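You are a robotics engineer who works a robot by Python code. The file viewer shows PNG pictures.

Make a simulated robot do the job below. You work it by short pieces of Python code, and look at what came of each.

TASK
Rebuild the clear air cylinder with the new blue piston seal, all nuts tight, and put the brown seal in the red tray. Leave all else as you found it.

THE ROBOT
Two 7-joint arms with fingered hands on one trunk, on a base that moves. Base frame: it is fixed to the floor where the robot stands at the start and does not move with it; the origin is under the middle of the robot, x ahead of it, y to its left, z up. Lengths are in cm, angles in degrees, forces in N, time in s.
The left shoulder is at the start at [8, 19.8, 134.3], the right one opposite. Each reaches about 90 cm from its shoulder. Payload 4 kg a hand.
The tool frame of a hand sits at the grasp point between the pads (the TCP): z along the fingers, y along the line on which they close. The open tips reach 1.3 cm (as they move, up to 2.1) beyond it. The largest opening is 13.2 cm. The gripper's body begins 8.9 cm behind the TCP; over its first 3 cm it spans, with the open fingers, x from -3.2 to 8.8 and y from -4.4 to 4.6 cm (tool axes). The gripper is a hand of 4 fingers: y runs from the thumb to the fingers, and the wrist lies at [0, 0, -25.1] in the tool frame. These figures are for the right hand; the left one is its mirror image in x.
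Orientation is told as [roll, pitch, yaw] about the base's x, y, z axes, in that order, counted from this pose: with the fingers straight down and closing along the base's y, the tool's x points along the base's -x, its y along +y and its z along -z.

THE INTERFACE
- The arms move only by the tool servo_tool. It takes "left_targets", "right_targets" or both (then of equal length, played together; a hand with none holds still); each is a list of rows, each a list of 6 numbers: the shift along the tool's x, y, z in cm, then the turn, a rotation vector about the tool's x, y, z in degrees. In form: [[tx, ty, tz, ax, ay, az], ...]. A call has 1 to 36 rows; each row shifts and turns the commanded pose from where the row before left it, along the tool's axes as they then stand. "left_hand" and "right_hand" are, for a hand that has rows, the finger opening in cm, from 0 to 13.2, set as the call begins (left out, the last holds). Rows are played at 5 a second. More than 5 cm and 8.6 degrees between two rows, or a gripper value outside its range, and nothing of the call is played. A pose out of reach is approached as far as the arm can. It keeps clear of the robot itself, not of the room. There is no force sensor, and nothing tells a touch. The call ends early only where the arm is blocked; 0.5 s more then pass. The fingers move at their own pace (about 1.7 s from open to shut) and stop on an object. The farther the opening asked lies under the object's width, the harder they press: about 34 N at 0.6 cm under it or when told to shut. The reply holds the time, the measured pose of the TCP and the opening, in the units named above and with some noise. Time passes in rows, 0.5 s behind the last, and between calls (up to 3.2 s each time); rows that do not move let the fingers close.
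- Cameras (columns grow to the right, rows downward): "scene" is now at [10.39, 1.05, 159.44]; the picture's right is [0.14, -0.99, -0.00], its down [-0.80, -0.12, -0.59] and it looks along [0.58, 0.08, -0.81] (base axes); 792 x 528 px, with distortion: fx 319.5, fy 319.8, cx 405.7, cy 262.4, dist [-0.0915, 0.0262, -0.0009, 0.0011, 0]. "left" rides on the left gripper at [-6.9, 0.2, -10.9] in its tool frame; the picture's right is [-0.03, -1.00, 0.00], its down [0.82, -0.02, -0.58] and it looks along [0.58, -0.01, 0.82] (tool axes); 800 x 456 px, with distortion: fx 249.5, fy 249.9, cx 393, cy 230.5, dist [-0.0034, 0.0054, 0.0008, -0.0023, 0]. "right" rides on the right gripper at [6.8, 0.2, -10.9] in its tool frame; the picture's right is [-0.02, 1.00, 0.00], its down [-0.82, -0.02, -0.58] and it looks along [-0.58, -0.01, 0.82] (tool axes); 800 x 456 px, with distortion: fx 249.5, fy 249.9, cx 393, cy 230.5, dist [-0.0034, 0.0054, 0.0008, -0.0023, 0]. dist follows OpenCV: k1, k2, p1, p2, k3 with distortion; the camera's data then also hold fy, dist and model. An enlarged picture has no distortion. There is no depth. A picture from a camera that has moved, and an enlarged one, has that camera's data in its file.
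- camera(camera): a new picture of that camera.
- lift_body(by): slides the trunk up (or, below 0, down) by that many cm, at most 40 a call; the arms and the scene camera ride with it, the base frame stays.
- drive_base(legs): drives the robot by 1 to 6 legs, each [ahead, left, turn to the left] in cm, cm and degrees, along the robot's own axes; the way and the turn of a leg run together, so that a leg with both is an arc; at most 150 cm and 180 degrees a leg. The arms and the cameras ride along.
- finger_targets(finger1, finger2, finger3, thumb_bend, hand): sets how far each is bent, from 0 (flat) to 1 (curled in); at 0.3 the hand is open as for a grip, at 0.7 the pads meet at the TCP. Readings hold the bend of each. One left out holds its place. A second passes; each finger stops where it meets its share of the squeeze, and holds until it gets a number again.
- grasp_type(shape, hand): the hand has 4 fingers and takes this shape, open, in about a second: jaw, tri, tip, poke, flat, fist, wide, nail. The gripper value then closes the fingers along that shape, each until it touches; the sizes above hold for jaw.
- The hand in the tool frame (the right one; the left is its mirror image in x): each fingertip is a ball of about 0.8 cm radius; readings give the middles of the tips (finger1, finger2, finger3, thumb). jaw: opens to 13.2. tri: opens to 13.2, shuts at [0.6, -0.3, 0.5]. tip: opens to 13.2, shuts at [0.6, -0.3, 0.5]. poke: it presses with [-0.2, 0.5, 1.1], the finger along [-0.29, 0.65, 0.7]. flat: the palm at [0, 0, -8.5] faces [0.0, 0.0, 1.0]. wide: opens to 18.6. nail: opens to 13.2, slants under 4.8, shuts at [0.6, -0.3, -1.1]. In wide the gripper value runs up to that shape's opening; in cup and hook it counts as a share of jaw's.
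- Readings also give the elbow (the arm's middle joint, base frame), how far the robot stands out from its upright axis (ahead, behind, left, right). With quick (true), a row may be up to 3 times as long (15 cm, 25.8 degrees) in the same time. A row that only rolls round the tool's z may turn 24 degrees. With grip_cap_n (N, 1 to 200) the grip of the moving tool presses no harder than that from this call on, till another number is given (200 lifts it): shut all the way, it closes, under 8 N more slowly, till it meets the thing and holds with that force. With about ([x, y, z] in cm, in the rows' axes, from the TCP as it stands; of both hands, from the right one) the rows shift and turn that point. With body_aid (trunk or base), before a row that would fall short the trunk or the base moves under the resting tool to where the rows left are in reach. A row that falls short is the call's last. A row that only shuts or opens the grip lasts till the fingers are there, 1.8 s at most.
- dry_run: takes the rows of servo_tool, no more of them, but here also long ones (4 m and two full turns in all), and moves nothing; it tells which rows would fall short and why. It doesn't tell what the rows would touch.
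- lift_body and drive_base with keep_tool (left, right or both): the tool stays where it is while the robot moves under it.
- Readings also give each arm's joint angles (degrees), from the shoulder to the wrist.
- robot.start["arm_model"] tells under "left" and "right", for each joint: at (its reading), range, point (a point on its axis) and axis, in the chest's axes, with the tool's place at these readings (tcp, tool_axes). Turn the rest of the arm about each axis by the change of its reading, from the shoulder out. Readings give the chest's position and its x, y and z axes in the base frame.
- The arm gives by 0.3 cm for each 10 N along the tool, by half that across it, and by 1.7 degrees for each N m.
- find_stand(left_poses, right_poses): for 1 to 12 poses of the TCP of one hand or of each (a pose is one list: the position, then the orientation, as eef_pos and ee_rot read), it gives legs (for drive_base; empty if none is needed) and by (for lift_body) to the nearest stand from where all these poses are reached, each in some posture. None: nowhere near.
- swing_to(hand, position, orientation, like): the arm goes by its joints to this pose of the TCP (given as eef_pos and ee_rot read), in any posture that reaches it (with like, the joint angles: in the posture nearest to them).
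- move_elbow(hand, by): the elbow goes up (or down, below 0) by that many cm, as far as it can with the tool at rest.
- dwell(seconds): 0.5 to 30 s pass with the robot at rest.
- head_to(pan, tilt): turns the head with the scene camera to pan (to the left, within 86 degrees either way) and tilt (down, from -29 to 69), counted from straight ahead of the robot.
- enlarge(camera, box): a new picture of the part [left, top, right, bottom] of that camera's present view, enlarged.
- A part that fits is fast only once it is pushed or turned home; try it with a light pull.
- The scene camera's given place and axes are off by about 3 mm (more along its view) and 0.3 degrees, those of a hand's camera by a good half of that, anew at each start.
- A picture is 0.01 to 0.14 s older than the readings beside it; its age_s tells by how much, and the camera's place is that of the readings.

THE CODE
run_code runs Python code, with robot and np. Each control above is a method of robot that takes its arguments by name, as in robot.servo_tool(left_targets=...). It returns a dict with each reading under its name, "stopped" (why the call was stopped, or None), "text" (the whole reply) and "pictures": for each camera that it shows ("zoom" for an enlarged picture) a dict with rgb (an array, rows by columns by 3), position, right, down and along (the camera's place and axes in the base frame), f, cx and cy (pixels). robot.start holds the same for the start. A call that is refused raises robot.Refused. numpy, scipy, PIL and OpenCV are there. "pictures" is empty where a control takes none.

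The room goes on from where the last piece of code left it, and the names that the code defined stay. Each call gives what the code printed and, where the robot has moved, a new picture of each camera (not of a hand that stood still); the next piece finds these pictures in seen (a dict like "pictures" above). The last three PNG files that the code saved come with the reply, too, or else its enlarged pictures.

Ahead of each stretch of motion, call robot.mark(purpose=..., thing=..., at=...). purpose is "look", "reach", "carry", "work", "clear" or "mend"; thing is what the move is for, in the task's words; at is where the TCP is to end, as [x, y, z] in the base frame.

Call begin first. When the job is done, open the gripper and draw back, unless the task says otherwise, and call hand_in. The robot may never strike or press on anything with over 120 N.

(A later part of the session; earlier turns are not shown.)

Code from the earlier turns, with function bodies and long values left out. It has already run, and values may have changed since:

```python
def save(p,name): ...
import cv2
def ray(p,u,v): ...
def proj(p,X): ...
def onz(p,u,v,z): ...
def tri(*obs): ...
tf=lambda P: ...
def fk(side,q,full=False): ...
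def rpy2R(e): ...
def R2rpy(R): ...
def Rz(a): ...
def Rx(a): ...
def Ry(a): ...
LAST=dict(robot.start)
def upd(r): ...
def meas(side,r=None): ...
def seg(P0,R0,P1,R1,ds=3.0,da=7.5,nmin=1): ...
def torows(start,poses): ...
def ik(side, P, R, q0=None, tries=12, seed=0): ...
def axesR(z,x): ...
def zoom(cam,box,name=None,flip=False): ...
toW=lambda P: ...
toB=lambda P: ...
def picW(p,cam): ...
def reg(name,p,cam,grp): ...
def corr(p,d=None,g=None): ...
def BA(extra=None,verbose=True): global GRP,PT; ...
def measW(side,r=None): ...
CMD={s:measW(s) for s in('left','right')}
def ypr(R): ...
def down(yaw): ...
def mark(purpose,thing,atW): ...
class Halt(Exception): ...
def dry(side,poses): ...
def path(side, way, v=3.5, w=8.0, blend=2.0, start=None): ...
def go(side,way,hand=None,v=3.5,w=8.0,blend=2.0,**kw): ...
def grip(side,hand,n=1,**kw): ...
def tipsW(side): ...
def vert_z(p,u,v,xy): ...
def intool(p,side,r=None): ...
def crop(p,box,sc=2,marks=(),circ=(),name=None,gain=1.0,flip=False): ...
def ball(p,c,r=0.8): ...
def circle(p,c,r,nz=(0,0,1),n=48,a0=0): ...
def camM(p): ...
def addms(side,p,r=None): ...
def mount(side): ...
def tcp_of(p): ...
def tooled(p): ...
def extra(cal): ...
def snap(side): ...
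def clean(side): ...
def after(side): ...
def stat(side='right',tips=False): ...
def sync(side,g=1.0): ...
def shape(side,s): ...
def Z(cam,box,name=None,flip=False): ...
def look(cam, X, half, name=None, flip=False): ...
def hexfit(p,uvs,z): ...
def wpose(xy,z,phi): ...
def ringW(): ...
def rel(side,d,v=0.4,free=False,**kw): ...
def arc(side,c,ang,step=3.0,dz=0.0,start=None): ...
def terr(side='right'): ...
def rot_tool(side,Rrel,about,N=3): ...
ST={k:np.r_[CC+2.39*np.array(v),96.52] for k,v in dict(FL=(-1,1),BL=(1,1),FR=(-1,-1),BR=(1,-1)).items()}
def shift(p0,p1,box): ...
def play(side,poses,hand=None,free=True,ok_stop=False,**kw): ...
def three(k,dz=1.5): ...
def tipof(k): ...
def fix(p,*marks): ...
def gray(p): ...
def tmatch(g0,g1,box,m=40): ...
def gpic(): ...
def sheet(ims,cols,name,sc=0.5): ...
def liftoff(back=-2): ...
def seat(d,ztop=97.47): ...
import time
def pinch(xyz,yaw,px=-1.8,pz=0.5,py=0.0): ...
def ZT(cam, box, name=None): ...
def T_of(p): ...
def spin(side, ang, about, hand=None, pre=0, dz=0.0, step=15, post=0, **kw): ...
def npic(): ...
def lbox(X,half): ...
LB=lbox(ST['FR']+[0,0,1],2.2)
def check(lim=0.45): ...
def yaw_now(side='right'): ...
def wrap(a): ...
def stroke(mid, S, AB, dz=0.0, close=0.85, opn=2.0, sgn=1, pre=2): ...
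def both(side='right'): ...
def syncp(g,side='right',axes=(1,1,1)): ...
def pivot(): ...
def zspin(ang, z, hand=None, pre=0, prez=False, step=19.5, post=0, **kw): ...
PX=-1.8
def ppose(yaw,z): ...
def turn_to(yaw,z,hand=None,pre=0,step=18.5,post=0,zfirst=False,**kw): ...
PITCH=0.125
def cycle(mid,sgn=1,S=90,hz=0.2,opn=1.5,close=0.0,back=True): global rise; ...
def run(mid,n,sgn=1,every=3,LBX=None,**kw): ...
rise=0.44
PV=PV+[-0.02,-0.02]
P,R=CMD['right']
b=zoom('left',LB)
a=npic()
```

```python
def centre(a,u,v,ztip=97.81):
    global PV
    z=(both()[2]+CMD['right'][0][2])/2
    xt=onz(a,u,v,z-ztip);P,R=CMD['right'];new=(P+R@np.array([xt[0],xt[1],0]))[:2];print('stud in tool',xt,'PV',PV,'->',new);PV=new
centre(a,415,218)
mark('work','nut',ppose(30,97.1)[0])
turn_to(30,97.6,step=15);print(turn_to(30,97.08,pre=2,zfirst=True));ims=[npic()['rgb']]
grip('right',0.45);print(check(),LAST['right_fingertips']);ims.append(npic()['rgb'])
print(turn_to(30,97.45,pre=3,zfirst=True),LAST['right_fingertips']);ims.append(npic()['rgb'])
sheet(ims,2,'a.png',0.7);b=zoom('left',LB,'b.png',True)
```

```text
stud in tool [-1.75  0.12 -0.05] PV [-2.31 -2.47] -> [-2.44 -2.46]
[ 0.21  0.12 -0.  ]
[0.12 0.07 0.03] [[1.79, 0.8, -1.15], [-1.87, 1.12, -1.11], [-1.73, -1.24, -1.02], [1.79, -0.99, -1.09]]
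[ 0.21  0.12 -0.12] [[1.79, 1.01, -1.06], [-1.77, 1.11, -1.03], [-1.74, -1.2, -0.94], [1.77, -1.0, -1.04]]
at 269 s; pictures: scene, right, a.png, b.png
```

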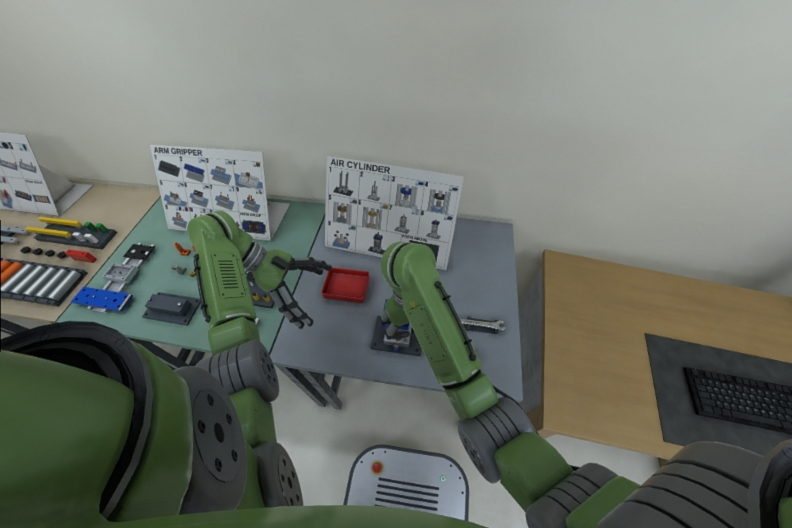

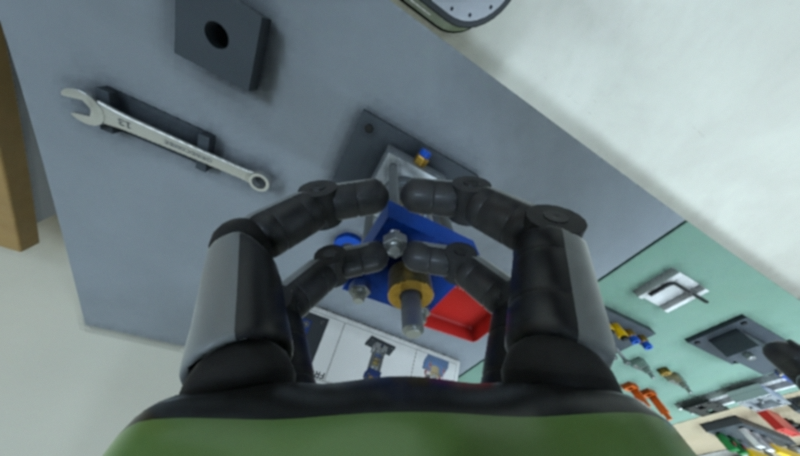

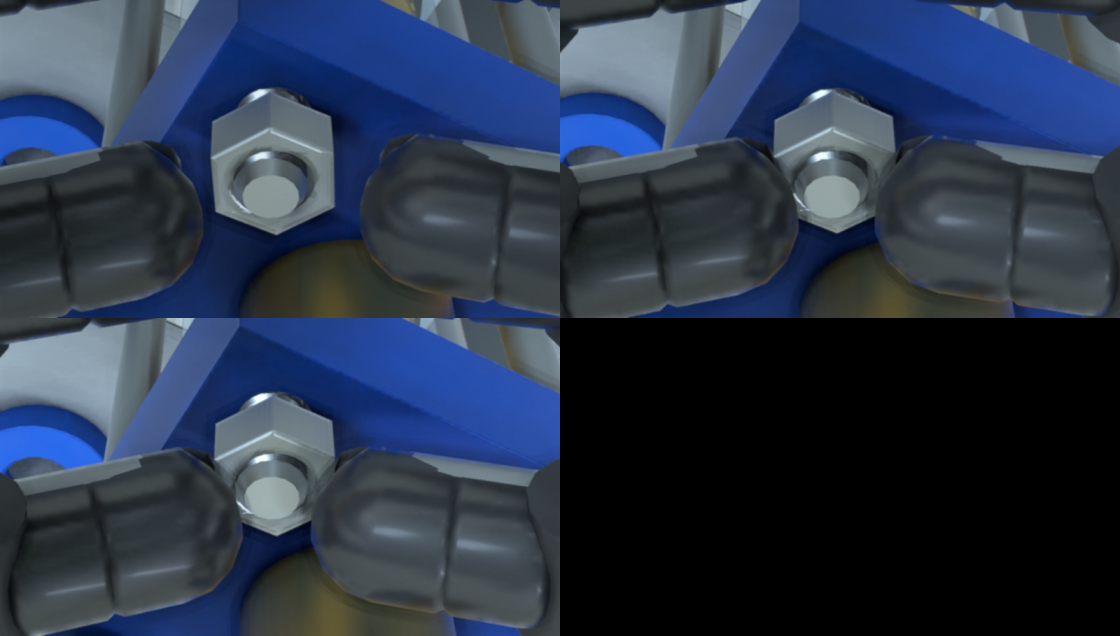

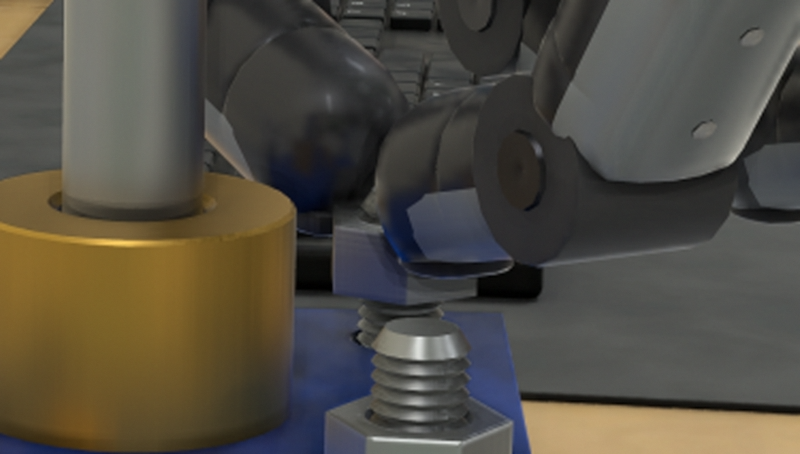

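```python
def lcrop(): return np.asarray(crop(zoom('left',LB),(260,90,560,330),2,flip=True,gain=1.4))
PV=PV+np.array([0.08,-0.06])*0.7
ims=[];lms=[]
for i in range(2):
    turn_to(30,97.1,hand=1.5,pre=2,step=15);ims.append(npic()['rgb'])
    print(turn_to(90,97.13,hand=0.2,pre=3,step=15),LAST['right_fingertips']);ims.append(npic()['rgb']);lms.append(lcrop())
sheet(ims,2,'a.png',0.7);sheet(lms,2,'b.png',1)
```

```text
[ 0.11  0.15 -0.01] [[1.77, 0.4, -1.2], [-1.79, 1.09, -1.08], [-1.88, -1.18, -1.11], [1.82, -0.65, -1.24]]
[0.15 0.21 0.1 ] [[1.81, 0.38, -1.13], [-1.8, 1.19, -1.11], [-1.75, -1.14, -1.1], [1.81, -0.71, -1.04]]
at 277 s; pictures: scene, right, a.png, b.png
```

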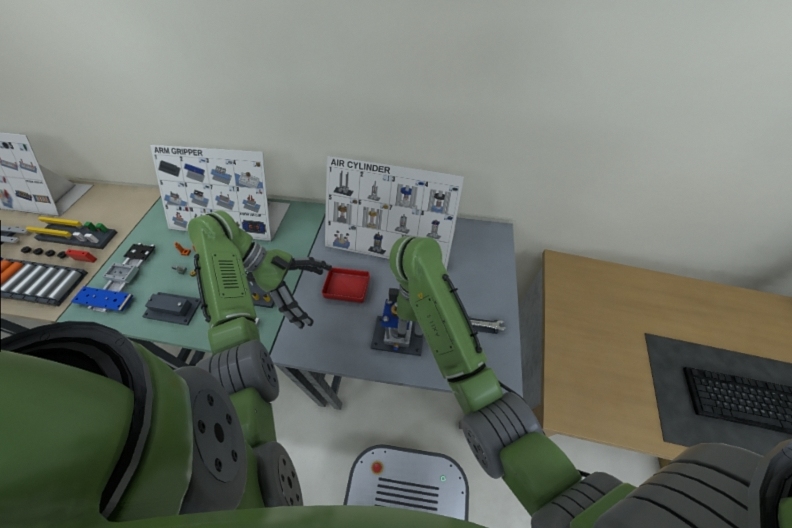

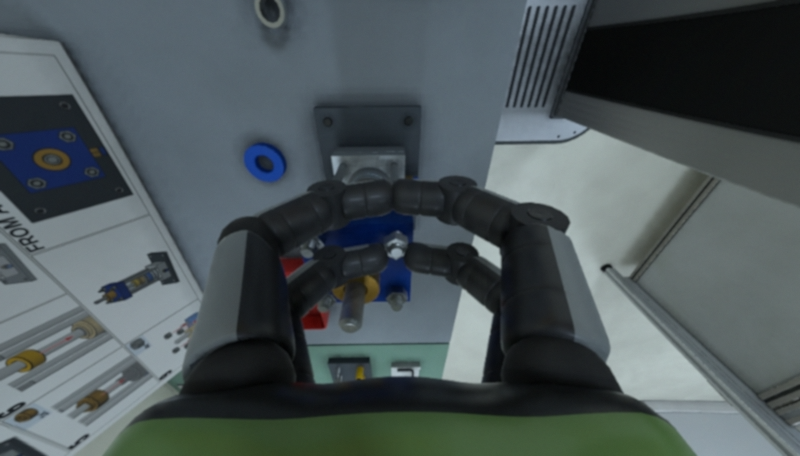

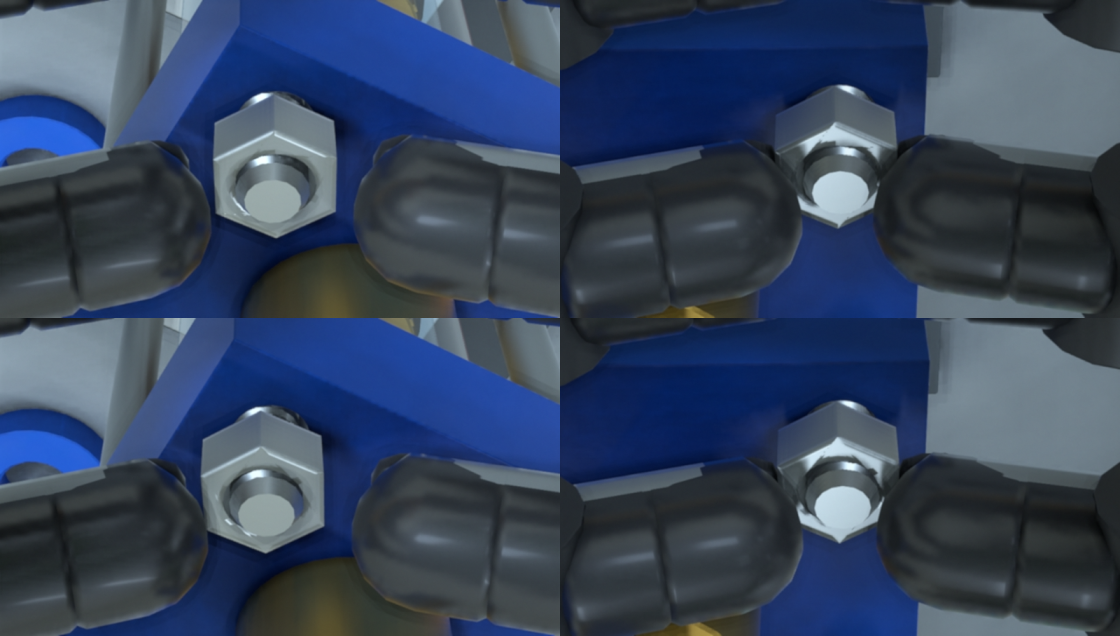

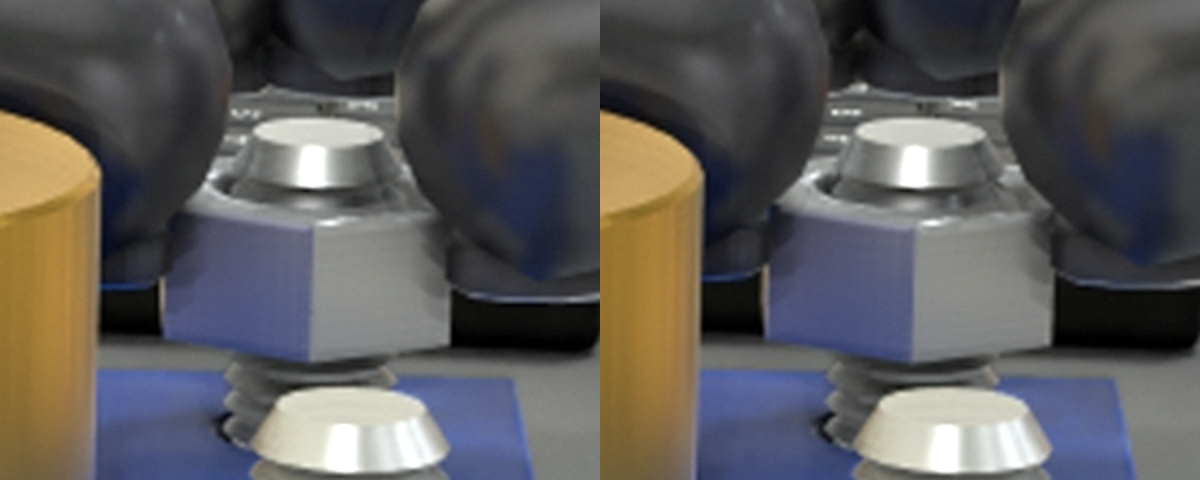

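```python
print(turn_to(90,97.45,pre=3,zfirst=True),LAST['right_fingertips'])
sheet([lcrop(),npic()['rgb']],2,'b.png',0.8)
```

```text
[ 0.12  0.14 -0.05] [[1.78, 0.36, -1.25], [-1.8, 1.19, -1.11], [-1.75, -1.14, -1.1], [1.76, -0.6, -1.21]]
at 279 s; pictures: scene, b.png
```

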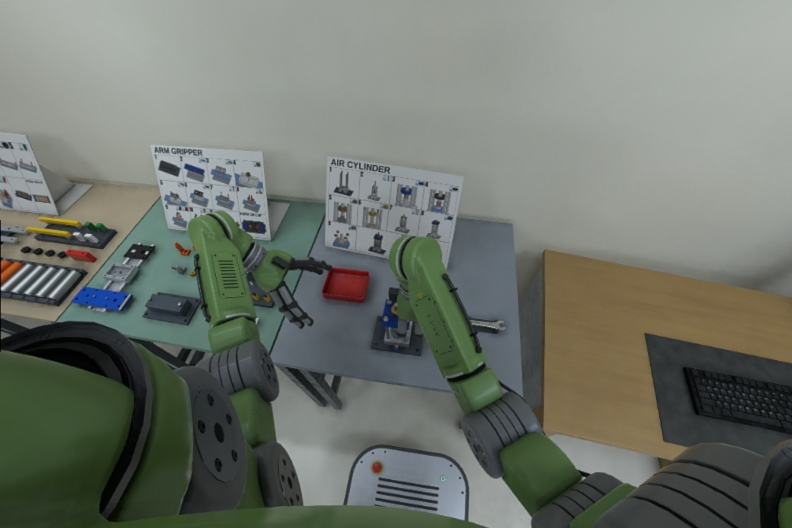

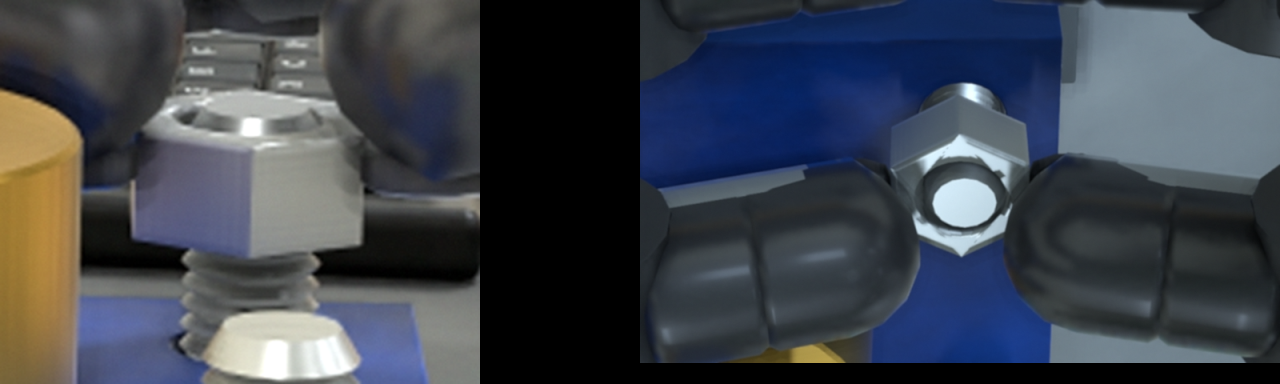

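```python
PARK={'FR':np.array([1.0,-28.]),'BR':np.array([-1.6,-28.]),'FL':np.array([-4.2,-28.]),'BL':np.array([-6.8,-28.])}
def npose(xy,yaw,z,px=-1.8):
    R=down(yaw);return np.array([xy[0],xy[1],z])-R@np.array([px,0,0]),R
mark('carry','nut',npose(PARK['FR'],0,81.9)[0])
ps=[ppose(90,z) for z in(97.6,97.85,98.15,98.5,99.0)]
play('right',ps,free=False);ims=[npic()['rgb'],lcrop()]
CMD['right']=(CMD['right'][0]+[0.14,0.12,0],CMD['right'][1])
go('right',[npose(PV+[0,-1],88,100),npose((0,-14),50,98.5),npose(PARK['FR'],0,88),npose(PARK['FR'],0,82.6)],v=3.5,w=8.4);stat('right',True)
ims.append(npic()['rgb']);sheet(ims,2,'a.png',0.7)
c=look('scene',np.r_[PARK['FR'],82.3],6,'c.png');b=look('left',np.r_[PARK['FR'],82.3],6,'b.png',True)
```

```text
right t 283.2 pos [ -0.61 -28.07  82.52] rpy [0.12 0.12 0.15] err [ 0.14 -0.05 -0.06] [0.09 0.09 0.11] open 0.01 j [  0.   0.   9.  86. 141. 116.  51.] trunk 141.44 stop None
  tips [[1.78, 0.36, -1.25], [-1.73, 1.05, -1.08], [-1.75, -1.14, -1.1], [1.82, -0.51, -1.27]] [0.77, 0.73, 0.73, 0.86]
at 283 s; pictures: scene, right, a.png, c.png, b.png
```

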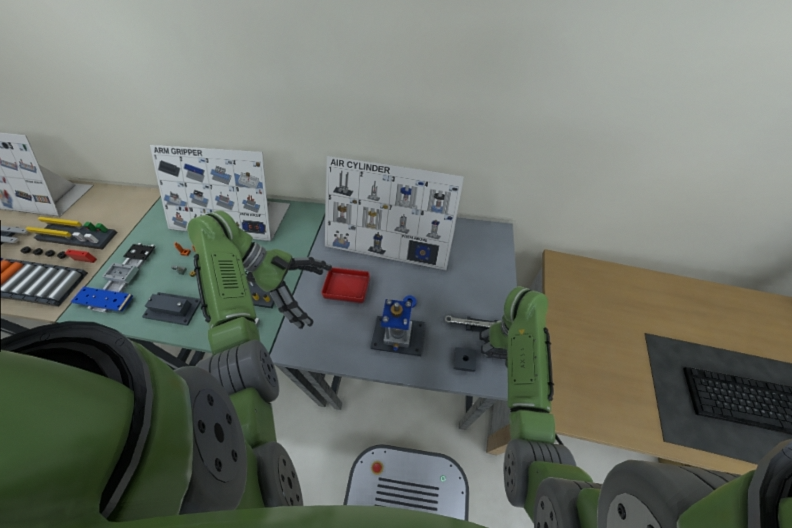

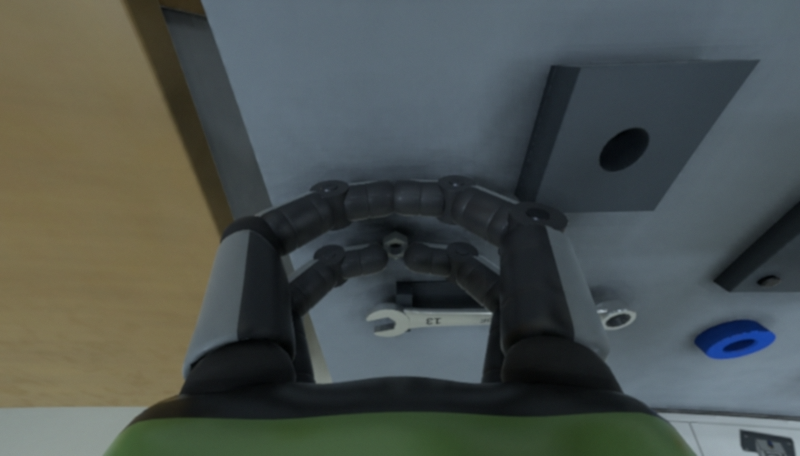

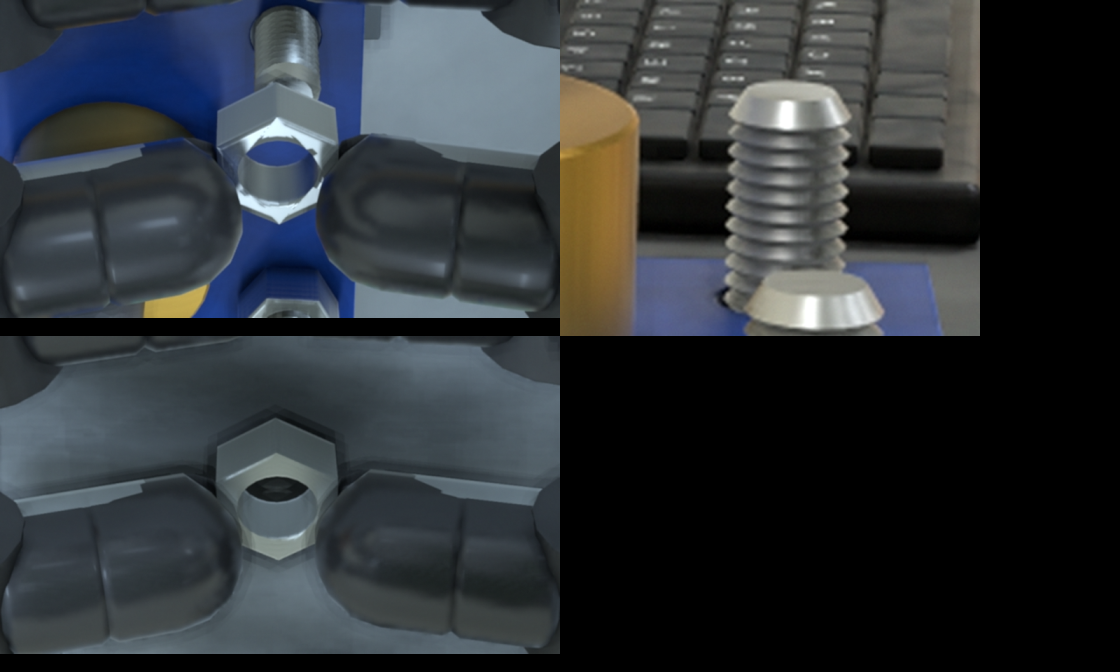

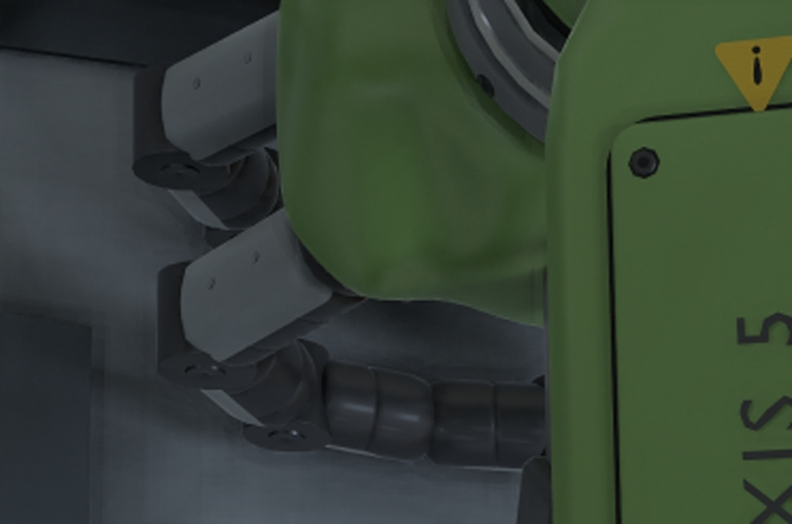

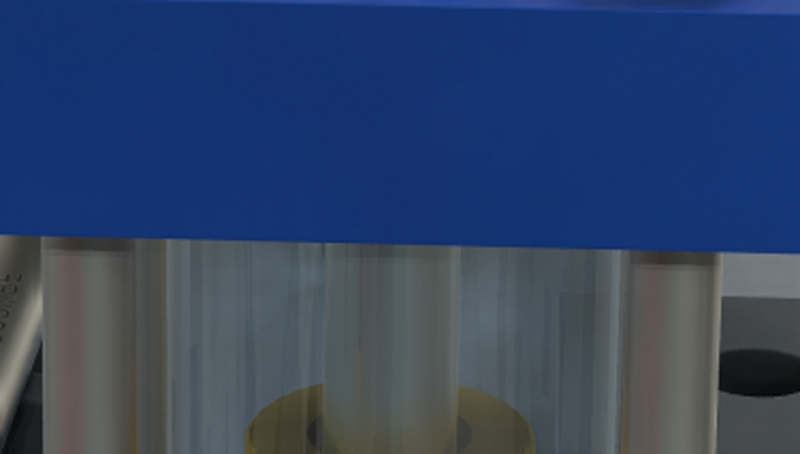

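```python
from scipy.ndimage import map_coordinates
from scipy.optimize import minimize
def grads(p,s=1.5):
    im=cv2.GaussianBlur(np.log(p['rgb'].astype(np.float32)+20),(0,0),s)
    return cv2.Sobel(im,cv2.CV_32F,1,0,ksize=3),cv2.Sobel(im,cv2.CV_32F,0,1,ksize=3)
def escore(p,G,segs,cap=0.5):
    A_=np.concatenate([s[0] for s in segs]);B_=np.concatenate([s[1] for s in segs])
    a=proj(p,A_);b=proj(p,B_);t=b-a;L=np.linalg.norm(t,axis=1);nn=np.c_[-t[:,1],t[:,0]]/(L[:,None]+1e-9);m=((a+b)/2).astype(np.float32)
    gx=cv2.remap(G[0],m[:,:1],m[:,1:],cv2.INTER_LINEAR)[:,0];gy=cv2.remap(G[1],m[:,:1],m[:,1:],cv2.INTER_LINEAR)[:,0]
    g=np.linalg.norm(gx*nn[:,:1]+gy*nn[:,1:],axis=1);gt=np.linalg.norm(gx*nn[:,1:]-gy*nn[:,:1],axis=1)
    return np.sum(np.tanh(np.maximum(g-0.5*gt,0)/cap))/len(g)
def lin(a,b,n=10):
    s=np.linspace(0.1,0.9,n+1)[:,None];P=a+(b-a)*s;return P[:-1],P[1:]
def nutsegs(p,x,y,zt,ph,ztip=None,h=0.645,r=0.735):
    # tool frame: z down; zt = top face
    an=np.radians(ph+60*np.arange(7));V=np.c_[x+r*np.cos(an),y+r*np.sin(an),np.full(7,zt)];Bt=V+[0,0,h];S=[]
    for k in range(6):
        S.append(lin(V[k],V[k+1],6));am=(an[k]+an[k+1])/2
        if (p['position'][:2]-(V[k]+V[k+1])[:2]/2)@[np.cos(am),np.sin(am)]>0.3: S.append(lin(Bt[k],Bt[k+1],10));S.append(lin(V[k],Bt[k],3));S.append(lin(V[k+1],Bt[k+1],3))
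    if ztip is not None: S.append(ring3(np.array([x,y,ztip]),0.275,24))
    return S
def ring3(c,r,n=36,a0=0,a1=360,e1=(1,0,0),e2=(0,1,0)):
    a=np.radians(np.linspace(a0,a1,n+1));P=np.array(c)+r*(np.outer(np.cos(a),e1)+np.outer(np.sin(a),e2));return P[:-1],P[1:]
def drawsegs(p,segs,sc=1.0):
    im=p['rgb'].copy()
    for A_,B_ in segs:
        for a,b in zip(np.atleast_2d(proj(p,A_)),np.atleast_2d(proj(p,B_))): cv2.line(im,tuple(np.round(a*8).astype(int)),tuple(np.round(b*8).astype(int)),(255,0,0),1,cv2.LINE_AA,3)
    return im
def fitnut(a,x0,y0,zt,ztip=None,rng=0.35,phs=range(0,60,8)):
    G1=grads(a,4);G2=grads(a,1.5);best=[]
    for dx in np.arange(-rng,rng+.01,0.07):
        for dy in np.arange(-rng,rng+.01,0.07):
            for ph in phs: best.append((escore(a,G1,nutsegs(a,x0+dx,y0+dy,zt,ph,ztip),0.25),x0+dx,y0+dy,ph))
    best.sort(reverse=True);out=[]
    for b in best[:4]:
        s=minimize(lambda v:-escore(a,G2,nutsegs(a,v[0],v[1],zt,v[2]*100,ztip)),[b[1],b[2],b[3]/100],method='Nelder-Mead',options=dict(initial_simplex=np.array([b[1],b[2],b[3]/100])+np.r_[np.zeros((1,3)),np.eye(3)*.03],xatol=1e-3,fatol=1e-4))
        out.append((-s.fun,s.x[0],s.x[1],s.x[2]*100))
    o=max(out);return o,drawsegs(a,nutsegs(a,o[1],o[2],zt,o[3],ztip))
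play('right',[npose(PARK['FR'],0,z) for z in(82.25,82.0,81.9)],free=False);stat()
grip('right',1.5);PREF={'FR':npic()};ims=[PREF['FR']['rgb']];stat('right',True)
mark('reach','nut',npose(ST['BR'],116,96.85)[0])
go('right',[npose(PARK['FR'],0,86),npose((3,-13),75,99.5),npose(ST['BR']+[.05,.1,0],116,99.3),npose(ST['BR']+[.05,.1,0],116,98.0)],v=3.5,w=8.4);stat('right',True)
def znow(): return (both()[2]+CMD['right'][0][2])/2
a=npic();t0=time.time();o,im=fitnut(a,-1.8,0,znow()-97.17,znow()-97.83);print(o,time.time()-t0);sheet(ims+[im],1,'a.png',0.9)
```

```text
right t 284.0 pos [ -0.68 -28.04  82.07] rpy [ 0.01 -0.27  0.06] err [ 0.12 -0.04  0.17] [ 0.01 -0.27  0.06] open 0.01 j [  0.   0.   9.  85. 142. 115.  52.] trunk 141.56 stop None
right t 285.4 pos [ -0.73 -28.04  81.93] rpy [0.   0.07 0.17] err [ 0.07 -0.04  0.03] [0.   0.07 0.17] open 1.52 j [  0.   0.   8.  85. 142. 115.  52.] trunk 141.55 stop None
  tips [[1.8, 1.54, -1.08], [-1.76, 1.62, -1.15], [-1.89, -1.61, -0.97], [1.9, -1.53, -1.1]] [0.71, 0.71, 0.71, 0.56]
right t 289.4 pos [ 3.23 -4.23 97.9 ] rpy [ -0.14  -0.23 116.3 ] err [-0.03 -0.05 -0.08] [ 0.2  -0.02  0.22] open 1.52 j [-30.   9.  39.  64. 123. 144. -53.] trunk 140.9 stop None
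  tips [[1.8, 1.54, -1.08], [-1.76, 1.62, -1.15], [-1.89, -1.61, -0.97], [1.9, -1.53, -1.1]] [0.71, 0.71, 0.71, 0.56]
(np.float64(0.6621874649197569), np.float64(-1.8971099289072093), np.float64(0.04891689163012122), np.float64(0.009488142802941286)) 0.5746626853942871
at 289 s; pictures: scene, right, a.png
```

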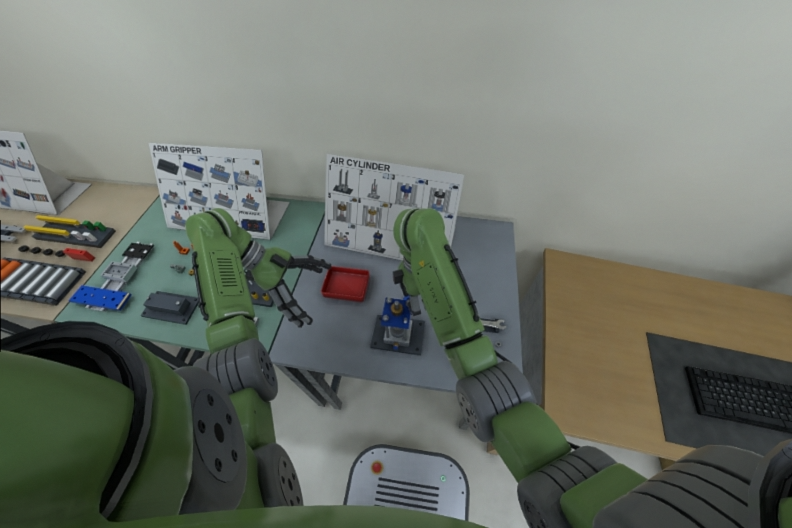

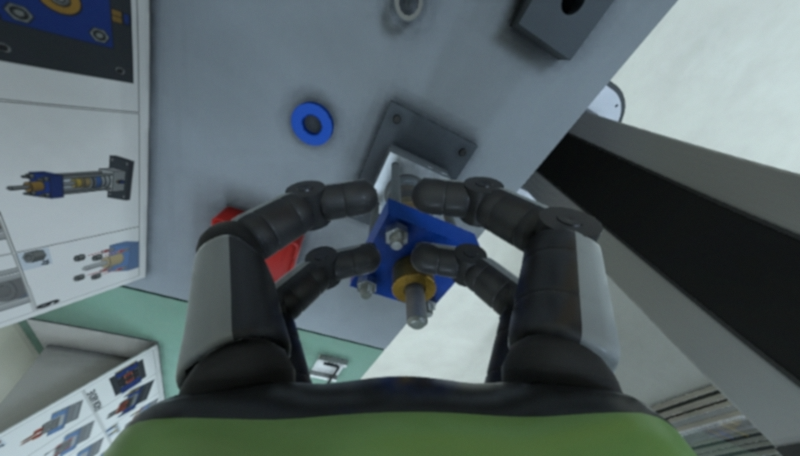

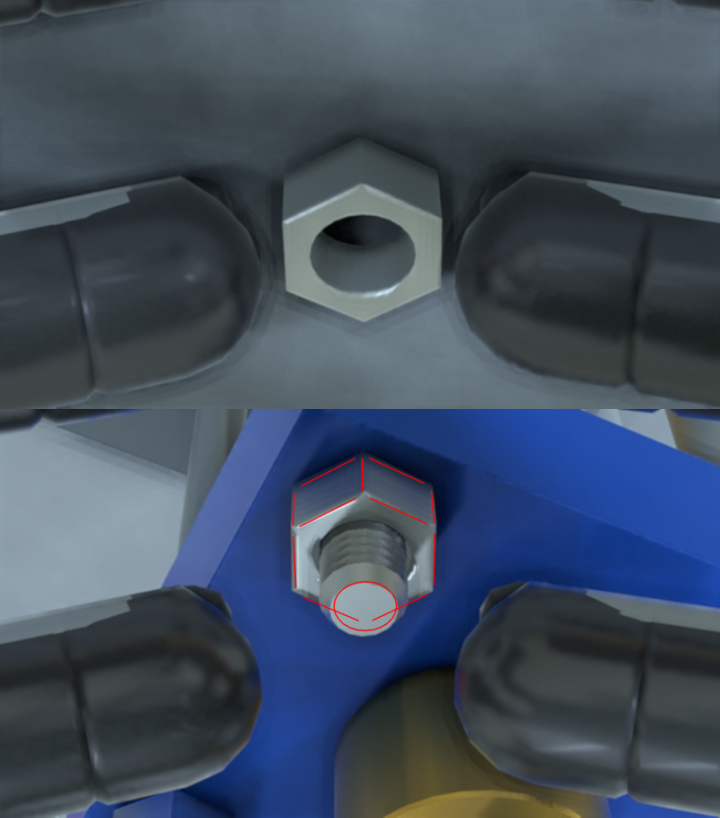

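```python
o2,im=fitnut(PREF['FR'],-1.8,0,-0.41);print(o2)
def setPV(x,y,g=1.0):
    global PV
    P,R=CMD['right'];new=(P+R@np.array([x,y,0]))[:2];PV=new if g==1.0 else PV+g*(new-PV)
XB=0.0
LOG=[]
def check(lim=0.5):
    e=both()-CMD['right'][0]
    if np.linalg.norm(e)>lim: stat('right',True);raise Halt('hand held back %s'%e)
    return e
def nutfit(rng=0.21,phs=(-8,0,8)):
    a=npic();z=znow();o,im=fitnut(a,PX,0,z-97.17-rise,z-97.85 if rise<0.55 else None,rng=rng,phs=phs);return o,im
def stroke60(y0,y1,hz=0.22,close=0.2,fit=True,zmin=96.85):
    global rise
    z=max(zmin,96.52+rise+hz)
    turn_to(y0,z,hand=1.5,pre=1,step=20.1);syncp(0.25,axes=(0,0,1))
    o=None;im=None
    if fit:
        o,im=nutfit()
        if o[0]>0.35 and abs(o[1]-PX)<0.35 and abs(o[2])<0.35: setPV(o[1]+XB,o[2],0.4)
    rise+=PITCH*wrap(y1-y0)/360
    y=yaw_now();z=CMD['right'][0][2];z1=max(zmin,96.52+rise+hz);d=wrap(y1-y);N=int(np.ceil(abs(d)/20.1))
    play('right',[ppose(y,z)]*3+[ppose(y+d*(k+1)/N,z+(z1-z)*(k+1)/N) for k in range(N)],hand=close,free=False,quick=True);e=check()
    LOG.append((o,e));return o,im,e
def runs(y0,y1,n,show=4,**kw):
    ims=[];lms=[]
    for i in range(n):
        o,im,e=stroke60(y0,y1,**kw)
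        print(i,np.round(o,2) if o else None,e,np.array(LAST['right_fingertips'])[[1,2] if PX<0 else [0,3],1])
        if (n-1-i)%max(1,n//show)==0 and len(ims)<2*show+2:
            if im is not None: ims.append(im)
            lms.append(zoom('left',LB)['rgb'][::-1,::-1])
    print('rise',round(rise,3),'t',LAST['t'],'trunk',LAST['chest position'][2],PV)
    if ims: sheet(ims[-6:],2,'a.png',0.6)
    sheet(lms[-6:],2,'b.png',0.7)
setPV(o[1],o[2]);rise=0.02;LB=lbox(ST['BR']+[0,0,1],2.2)
mark('work','nut',ppose(116,96.85)[0])
turn_to(116,96.87,pre=3,zfirst=True)
rise+=PITCH*49/360;turn_to(165,96.87,hand=0.2,pre=3,step=17)
runs(105,165,8)
```

```text
(np.float64(0.5540871352728381), np.float64(-2.0532683827476585), np.float64(0.03676638728636273), np.float64(0.7353072548402501))
0 [ 0.71 -1.79 -0.16 -0.3 ] [-0.05 -0.11  0.09] [ 1.13 -1.19]
1 [ 0.69 -1.78 -0.04 -0.74] [-0.01  0.01  0.02] [ 1.23 -1.17]
2 [ 0.71 -1.82 -0.08 -0.21] [ 0.   -0.04  0.02] [ 1.23 -1.23]
3 [ 0.7  -1.77 -0.01 -0.7 ] [-0.06  0.01  0.05] [ 1.17 -1.22]
4 [ 0.68 -1.77 -0.06 -0.37] [-0.09 -0.05  0.04] [ 1.09 -1.11]
5 [ 0.7  -1.82  0.01 -0.37] [-0.05 -0.05  0.08] [ 1.16 -1.08]
6 [ 0.7  -1.75  0.03 -0.49] [-0.1  -0.03  0.02] [ 1.24 -1.19]
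7 [ 0.71 -1.76  0.   -0.73] [-0.09 -0.04 -0.03] [ 1.25 -1.16]
rise 0.204 t 326.7 trunk 140.87 [ 2.51 -2.53]
at 327 s; pictures: scene, right, a.png, b.png
```

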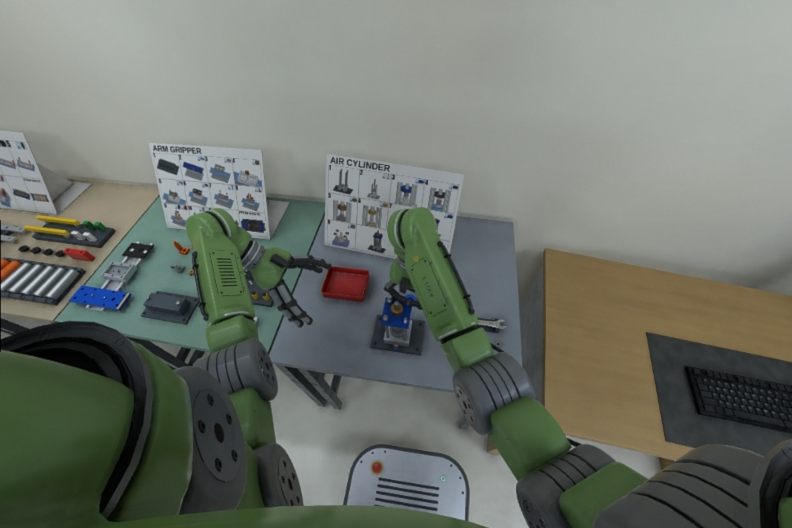

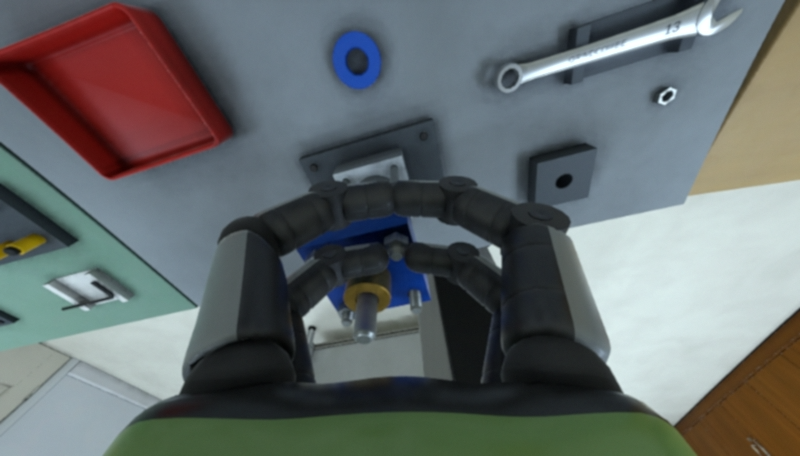

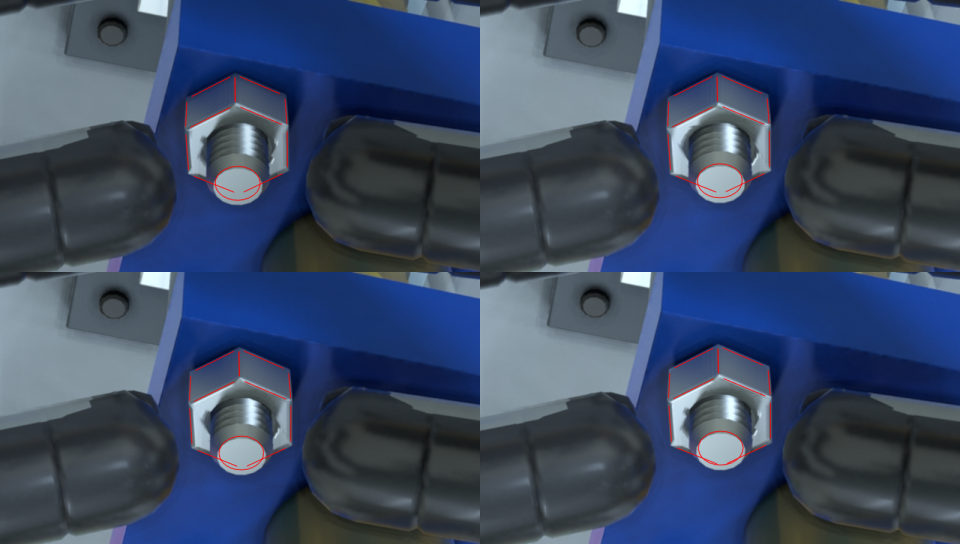

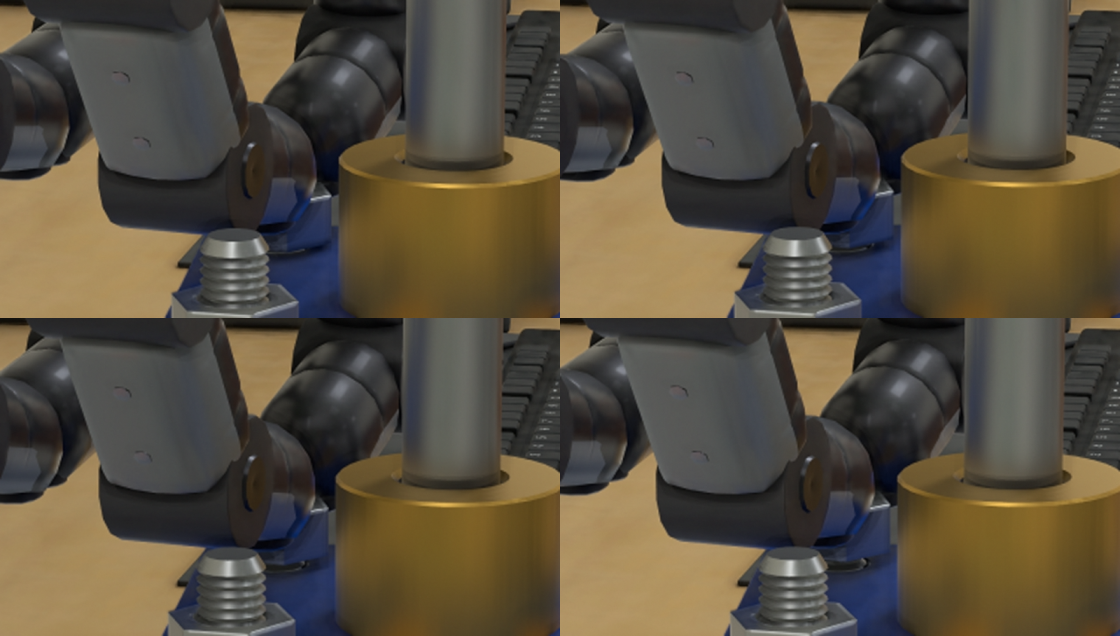

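```python
runs(105,165,13)
y=yaw_now();z=CMD['right'][0][2];a0=npic()
print(turn_to(y,z+0.35,pre=3,zfirst=True),LAST['right_fingertips'])
sheet([a0['rgb'],npic()['rgb']],2,'c.png',0.7)
```

```text
0 [ 0.74 -1.77 -0.02 -0.69] [-0.16  0.05 -0.  ] [ 1.19 -1.27]
1 [ 0.71 -1.79  0.01 -0.2 ] [-0.04  0.01  0.02] [ 1.26 -1.12]
2 [ 0.72 -1.72  0.01 -0.52] [-0.01  0.11 -0.04] [ 1.21 -1.15]
3 [ 0.73 -1.79 -0.   -0.1 ] [-0.06  0.01 -0.03] [ 1.16 -1.18]
4 [ 0.78 -1.82 -0.07 -0.36] [-0.    0.06  0.03] [ 1.24 -1.2 ]
5 [ 0.78 -1.82  0.08 -0.17] [0.   0.12 0.09] [ 1.21 -1.18]
6 [ 0.76 -1.78 -0.   -0.27] [-0.08  0.09  0.01] [ 1.15 -1.06]
7 [ 0.76 -1.83 -0.06 -0.25] [-0.1   0.05  0.13] [ 1.15 -1.07]
8 [ 0.77 -1.82 -0.01 -0.9 ] [-0.01  0.12 -0.02] [ 1.19 -1.12]
9 [ 0.73 -1.82 -0.03 -0.39] [-0.09  0.01  0.  ] [ 1.27 -1.18]
10 [ 0.73 -1.76 -0.01 -1.39] [-0.05  0.1  -0.02] [ 1.19 -1.11]
11 [ 0.74 -1.76  0.05 -0.46] [-0.09  0.13  0.09] [ 1.24 -1.09]
12 [ 0.76 -1.7  -0.04 -1.35] [-0.1   0.05  0.1 ] [ 1.18 -1.24]
rise 0.475 t 381.9 trunk 140.58 [ 2.58 -2.61]
[-0.13  0.04 -0.22] [[1.78, 0.41, -1.3], [-1.79, 1.18, -1.02], [-1.79, -1.21, -0.98], [1.81, -0.57, -1.34]]
at 383 s; pictures: scene, right, a.png, b.png, c.png
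```

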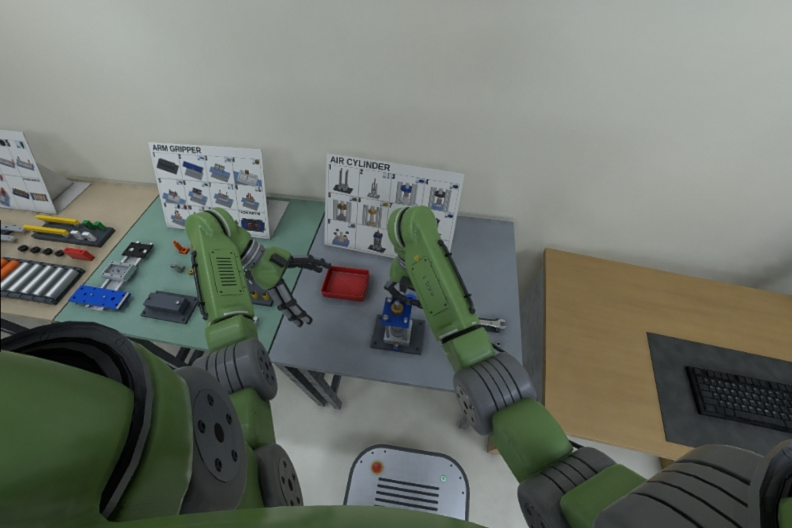

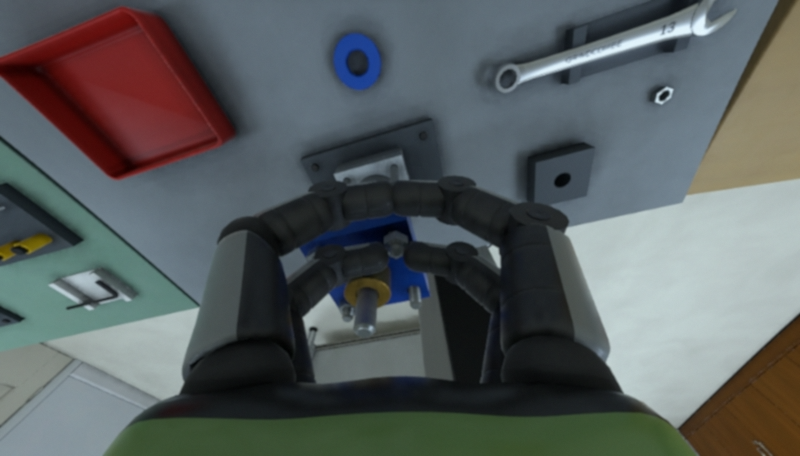

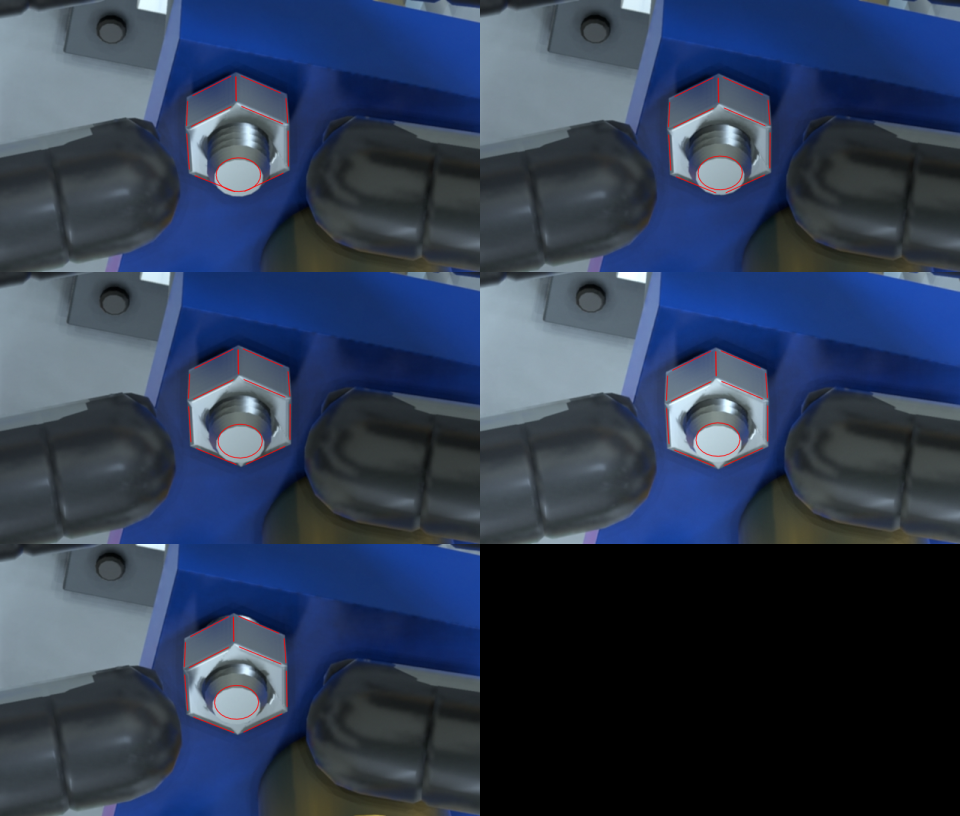

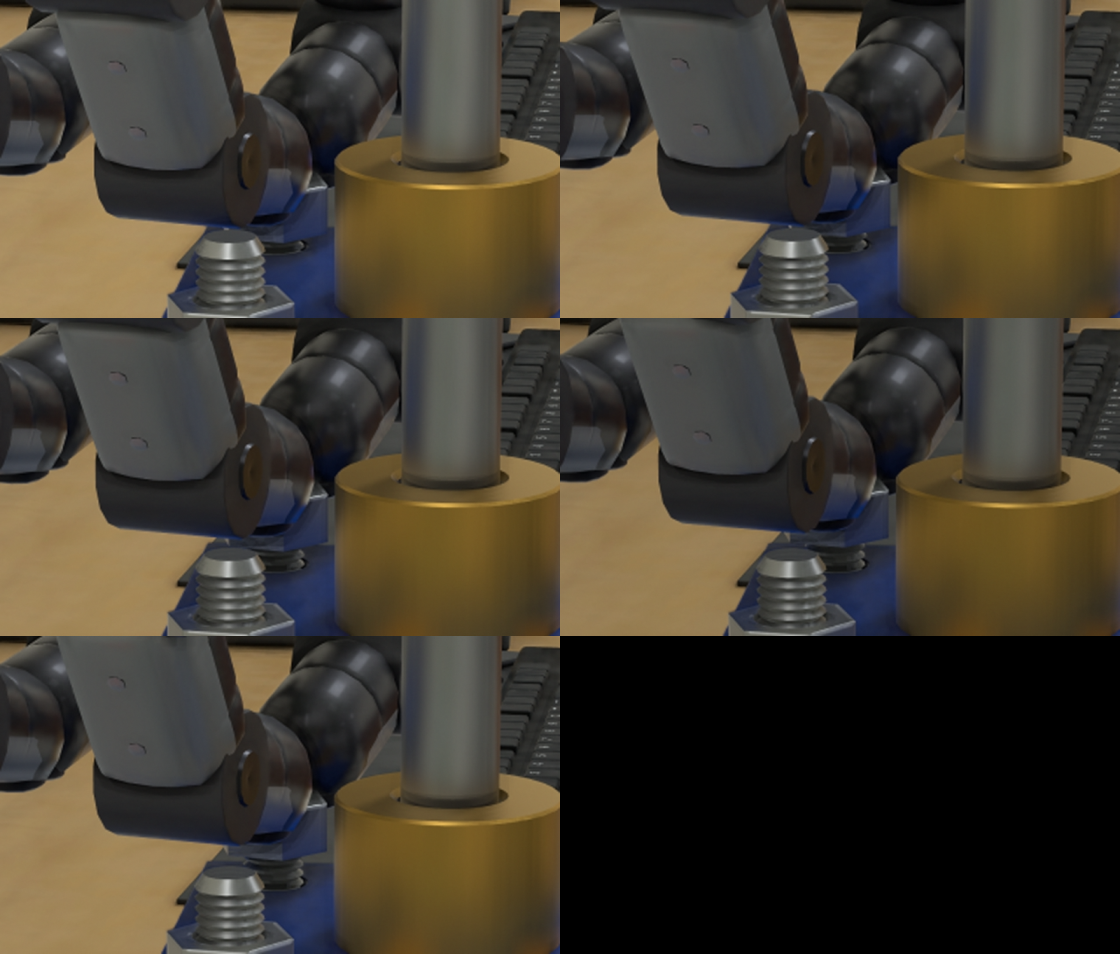

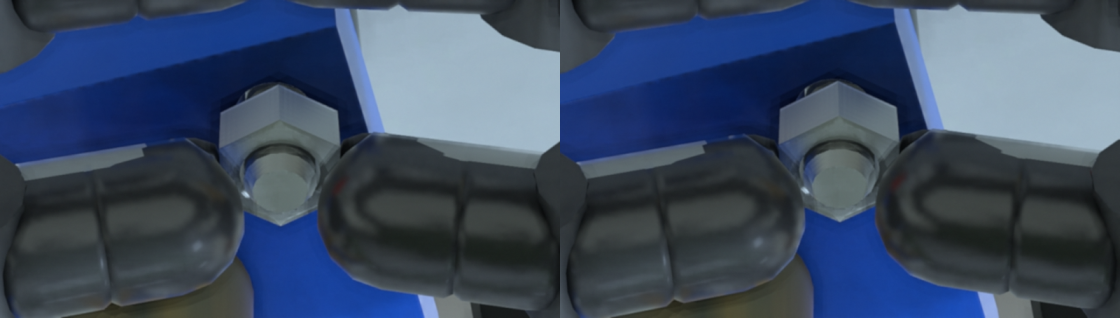

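```python
def pulltest(dz=0.35):
    y=yaw_now();z=CMD['right'][0][2];a0=npic();e0=both()-CMD['right'][0]
    e=turn_to(y,z+dz,pre=3,zfirst=True);a1=npic();print('pull',e0,e,LAST['right_fingertips'])
    sheet([a0['rgb'],a1['rgb']],2,'c.png',0.7);return e
turn_to(165,CMD['right'][0][2]-0.35,pre=1,zfirst=True)
for i in range(2): print(stroke60(105,165)[2])
pulltest();
```

```text
[-0.06  0.08 -0.05]
[-0.04  0.24  0.04]
pull [-0.04  0.24  0.04] [-0.    0.13  0.03] [[1.8, 0.45, -1.32], [-1.75, 1.15, -1.04], [-1.88, -1.11, -0.99], [1.76, -0.61, -1.3]]
at 394 s; pictures: scene, right, c.png
```

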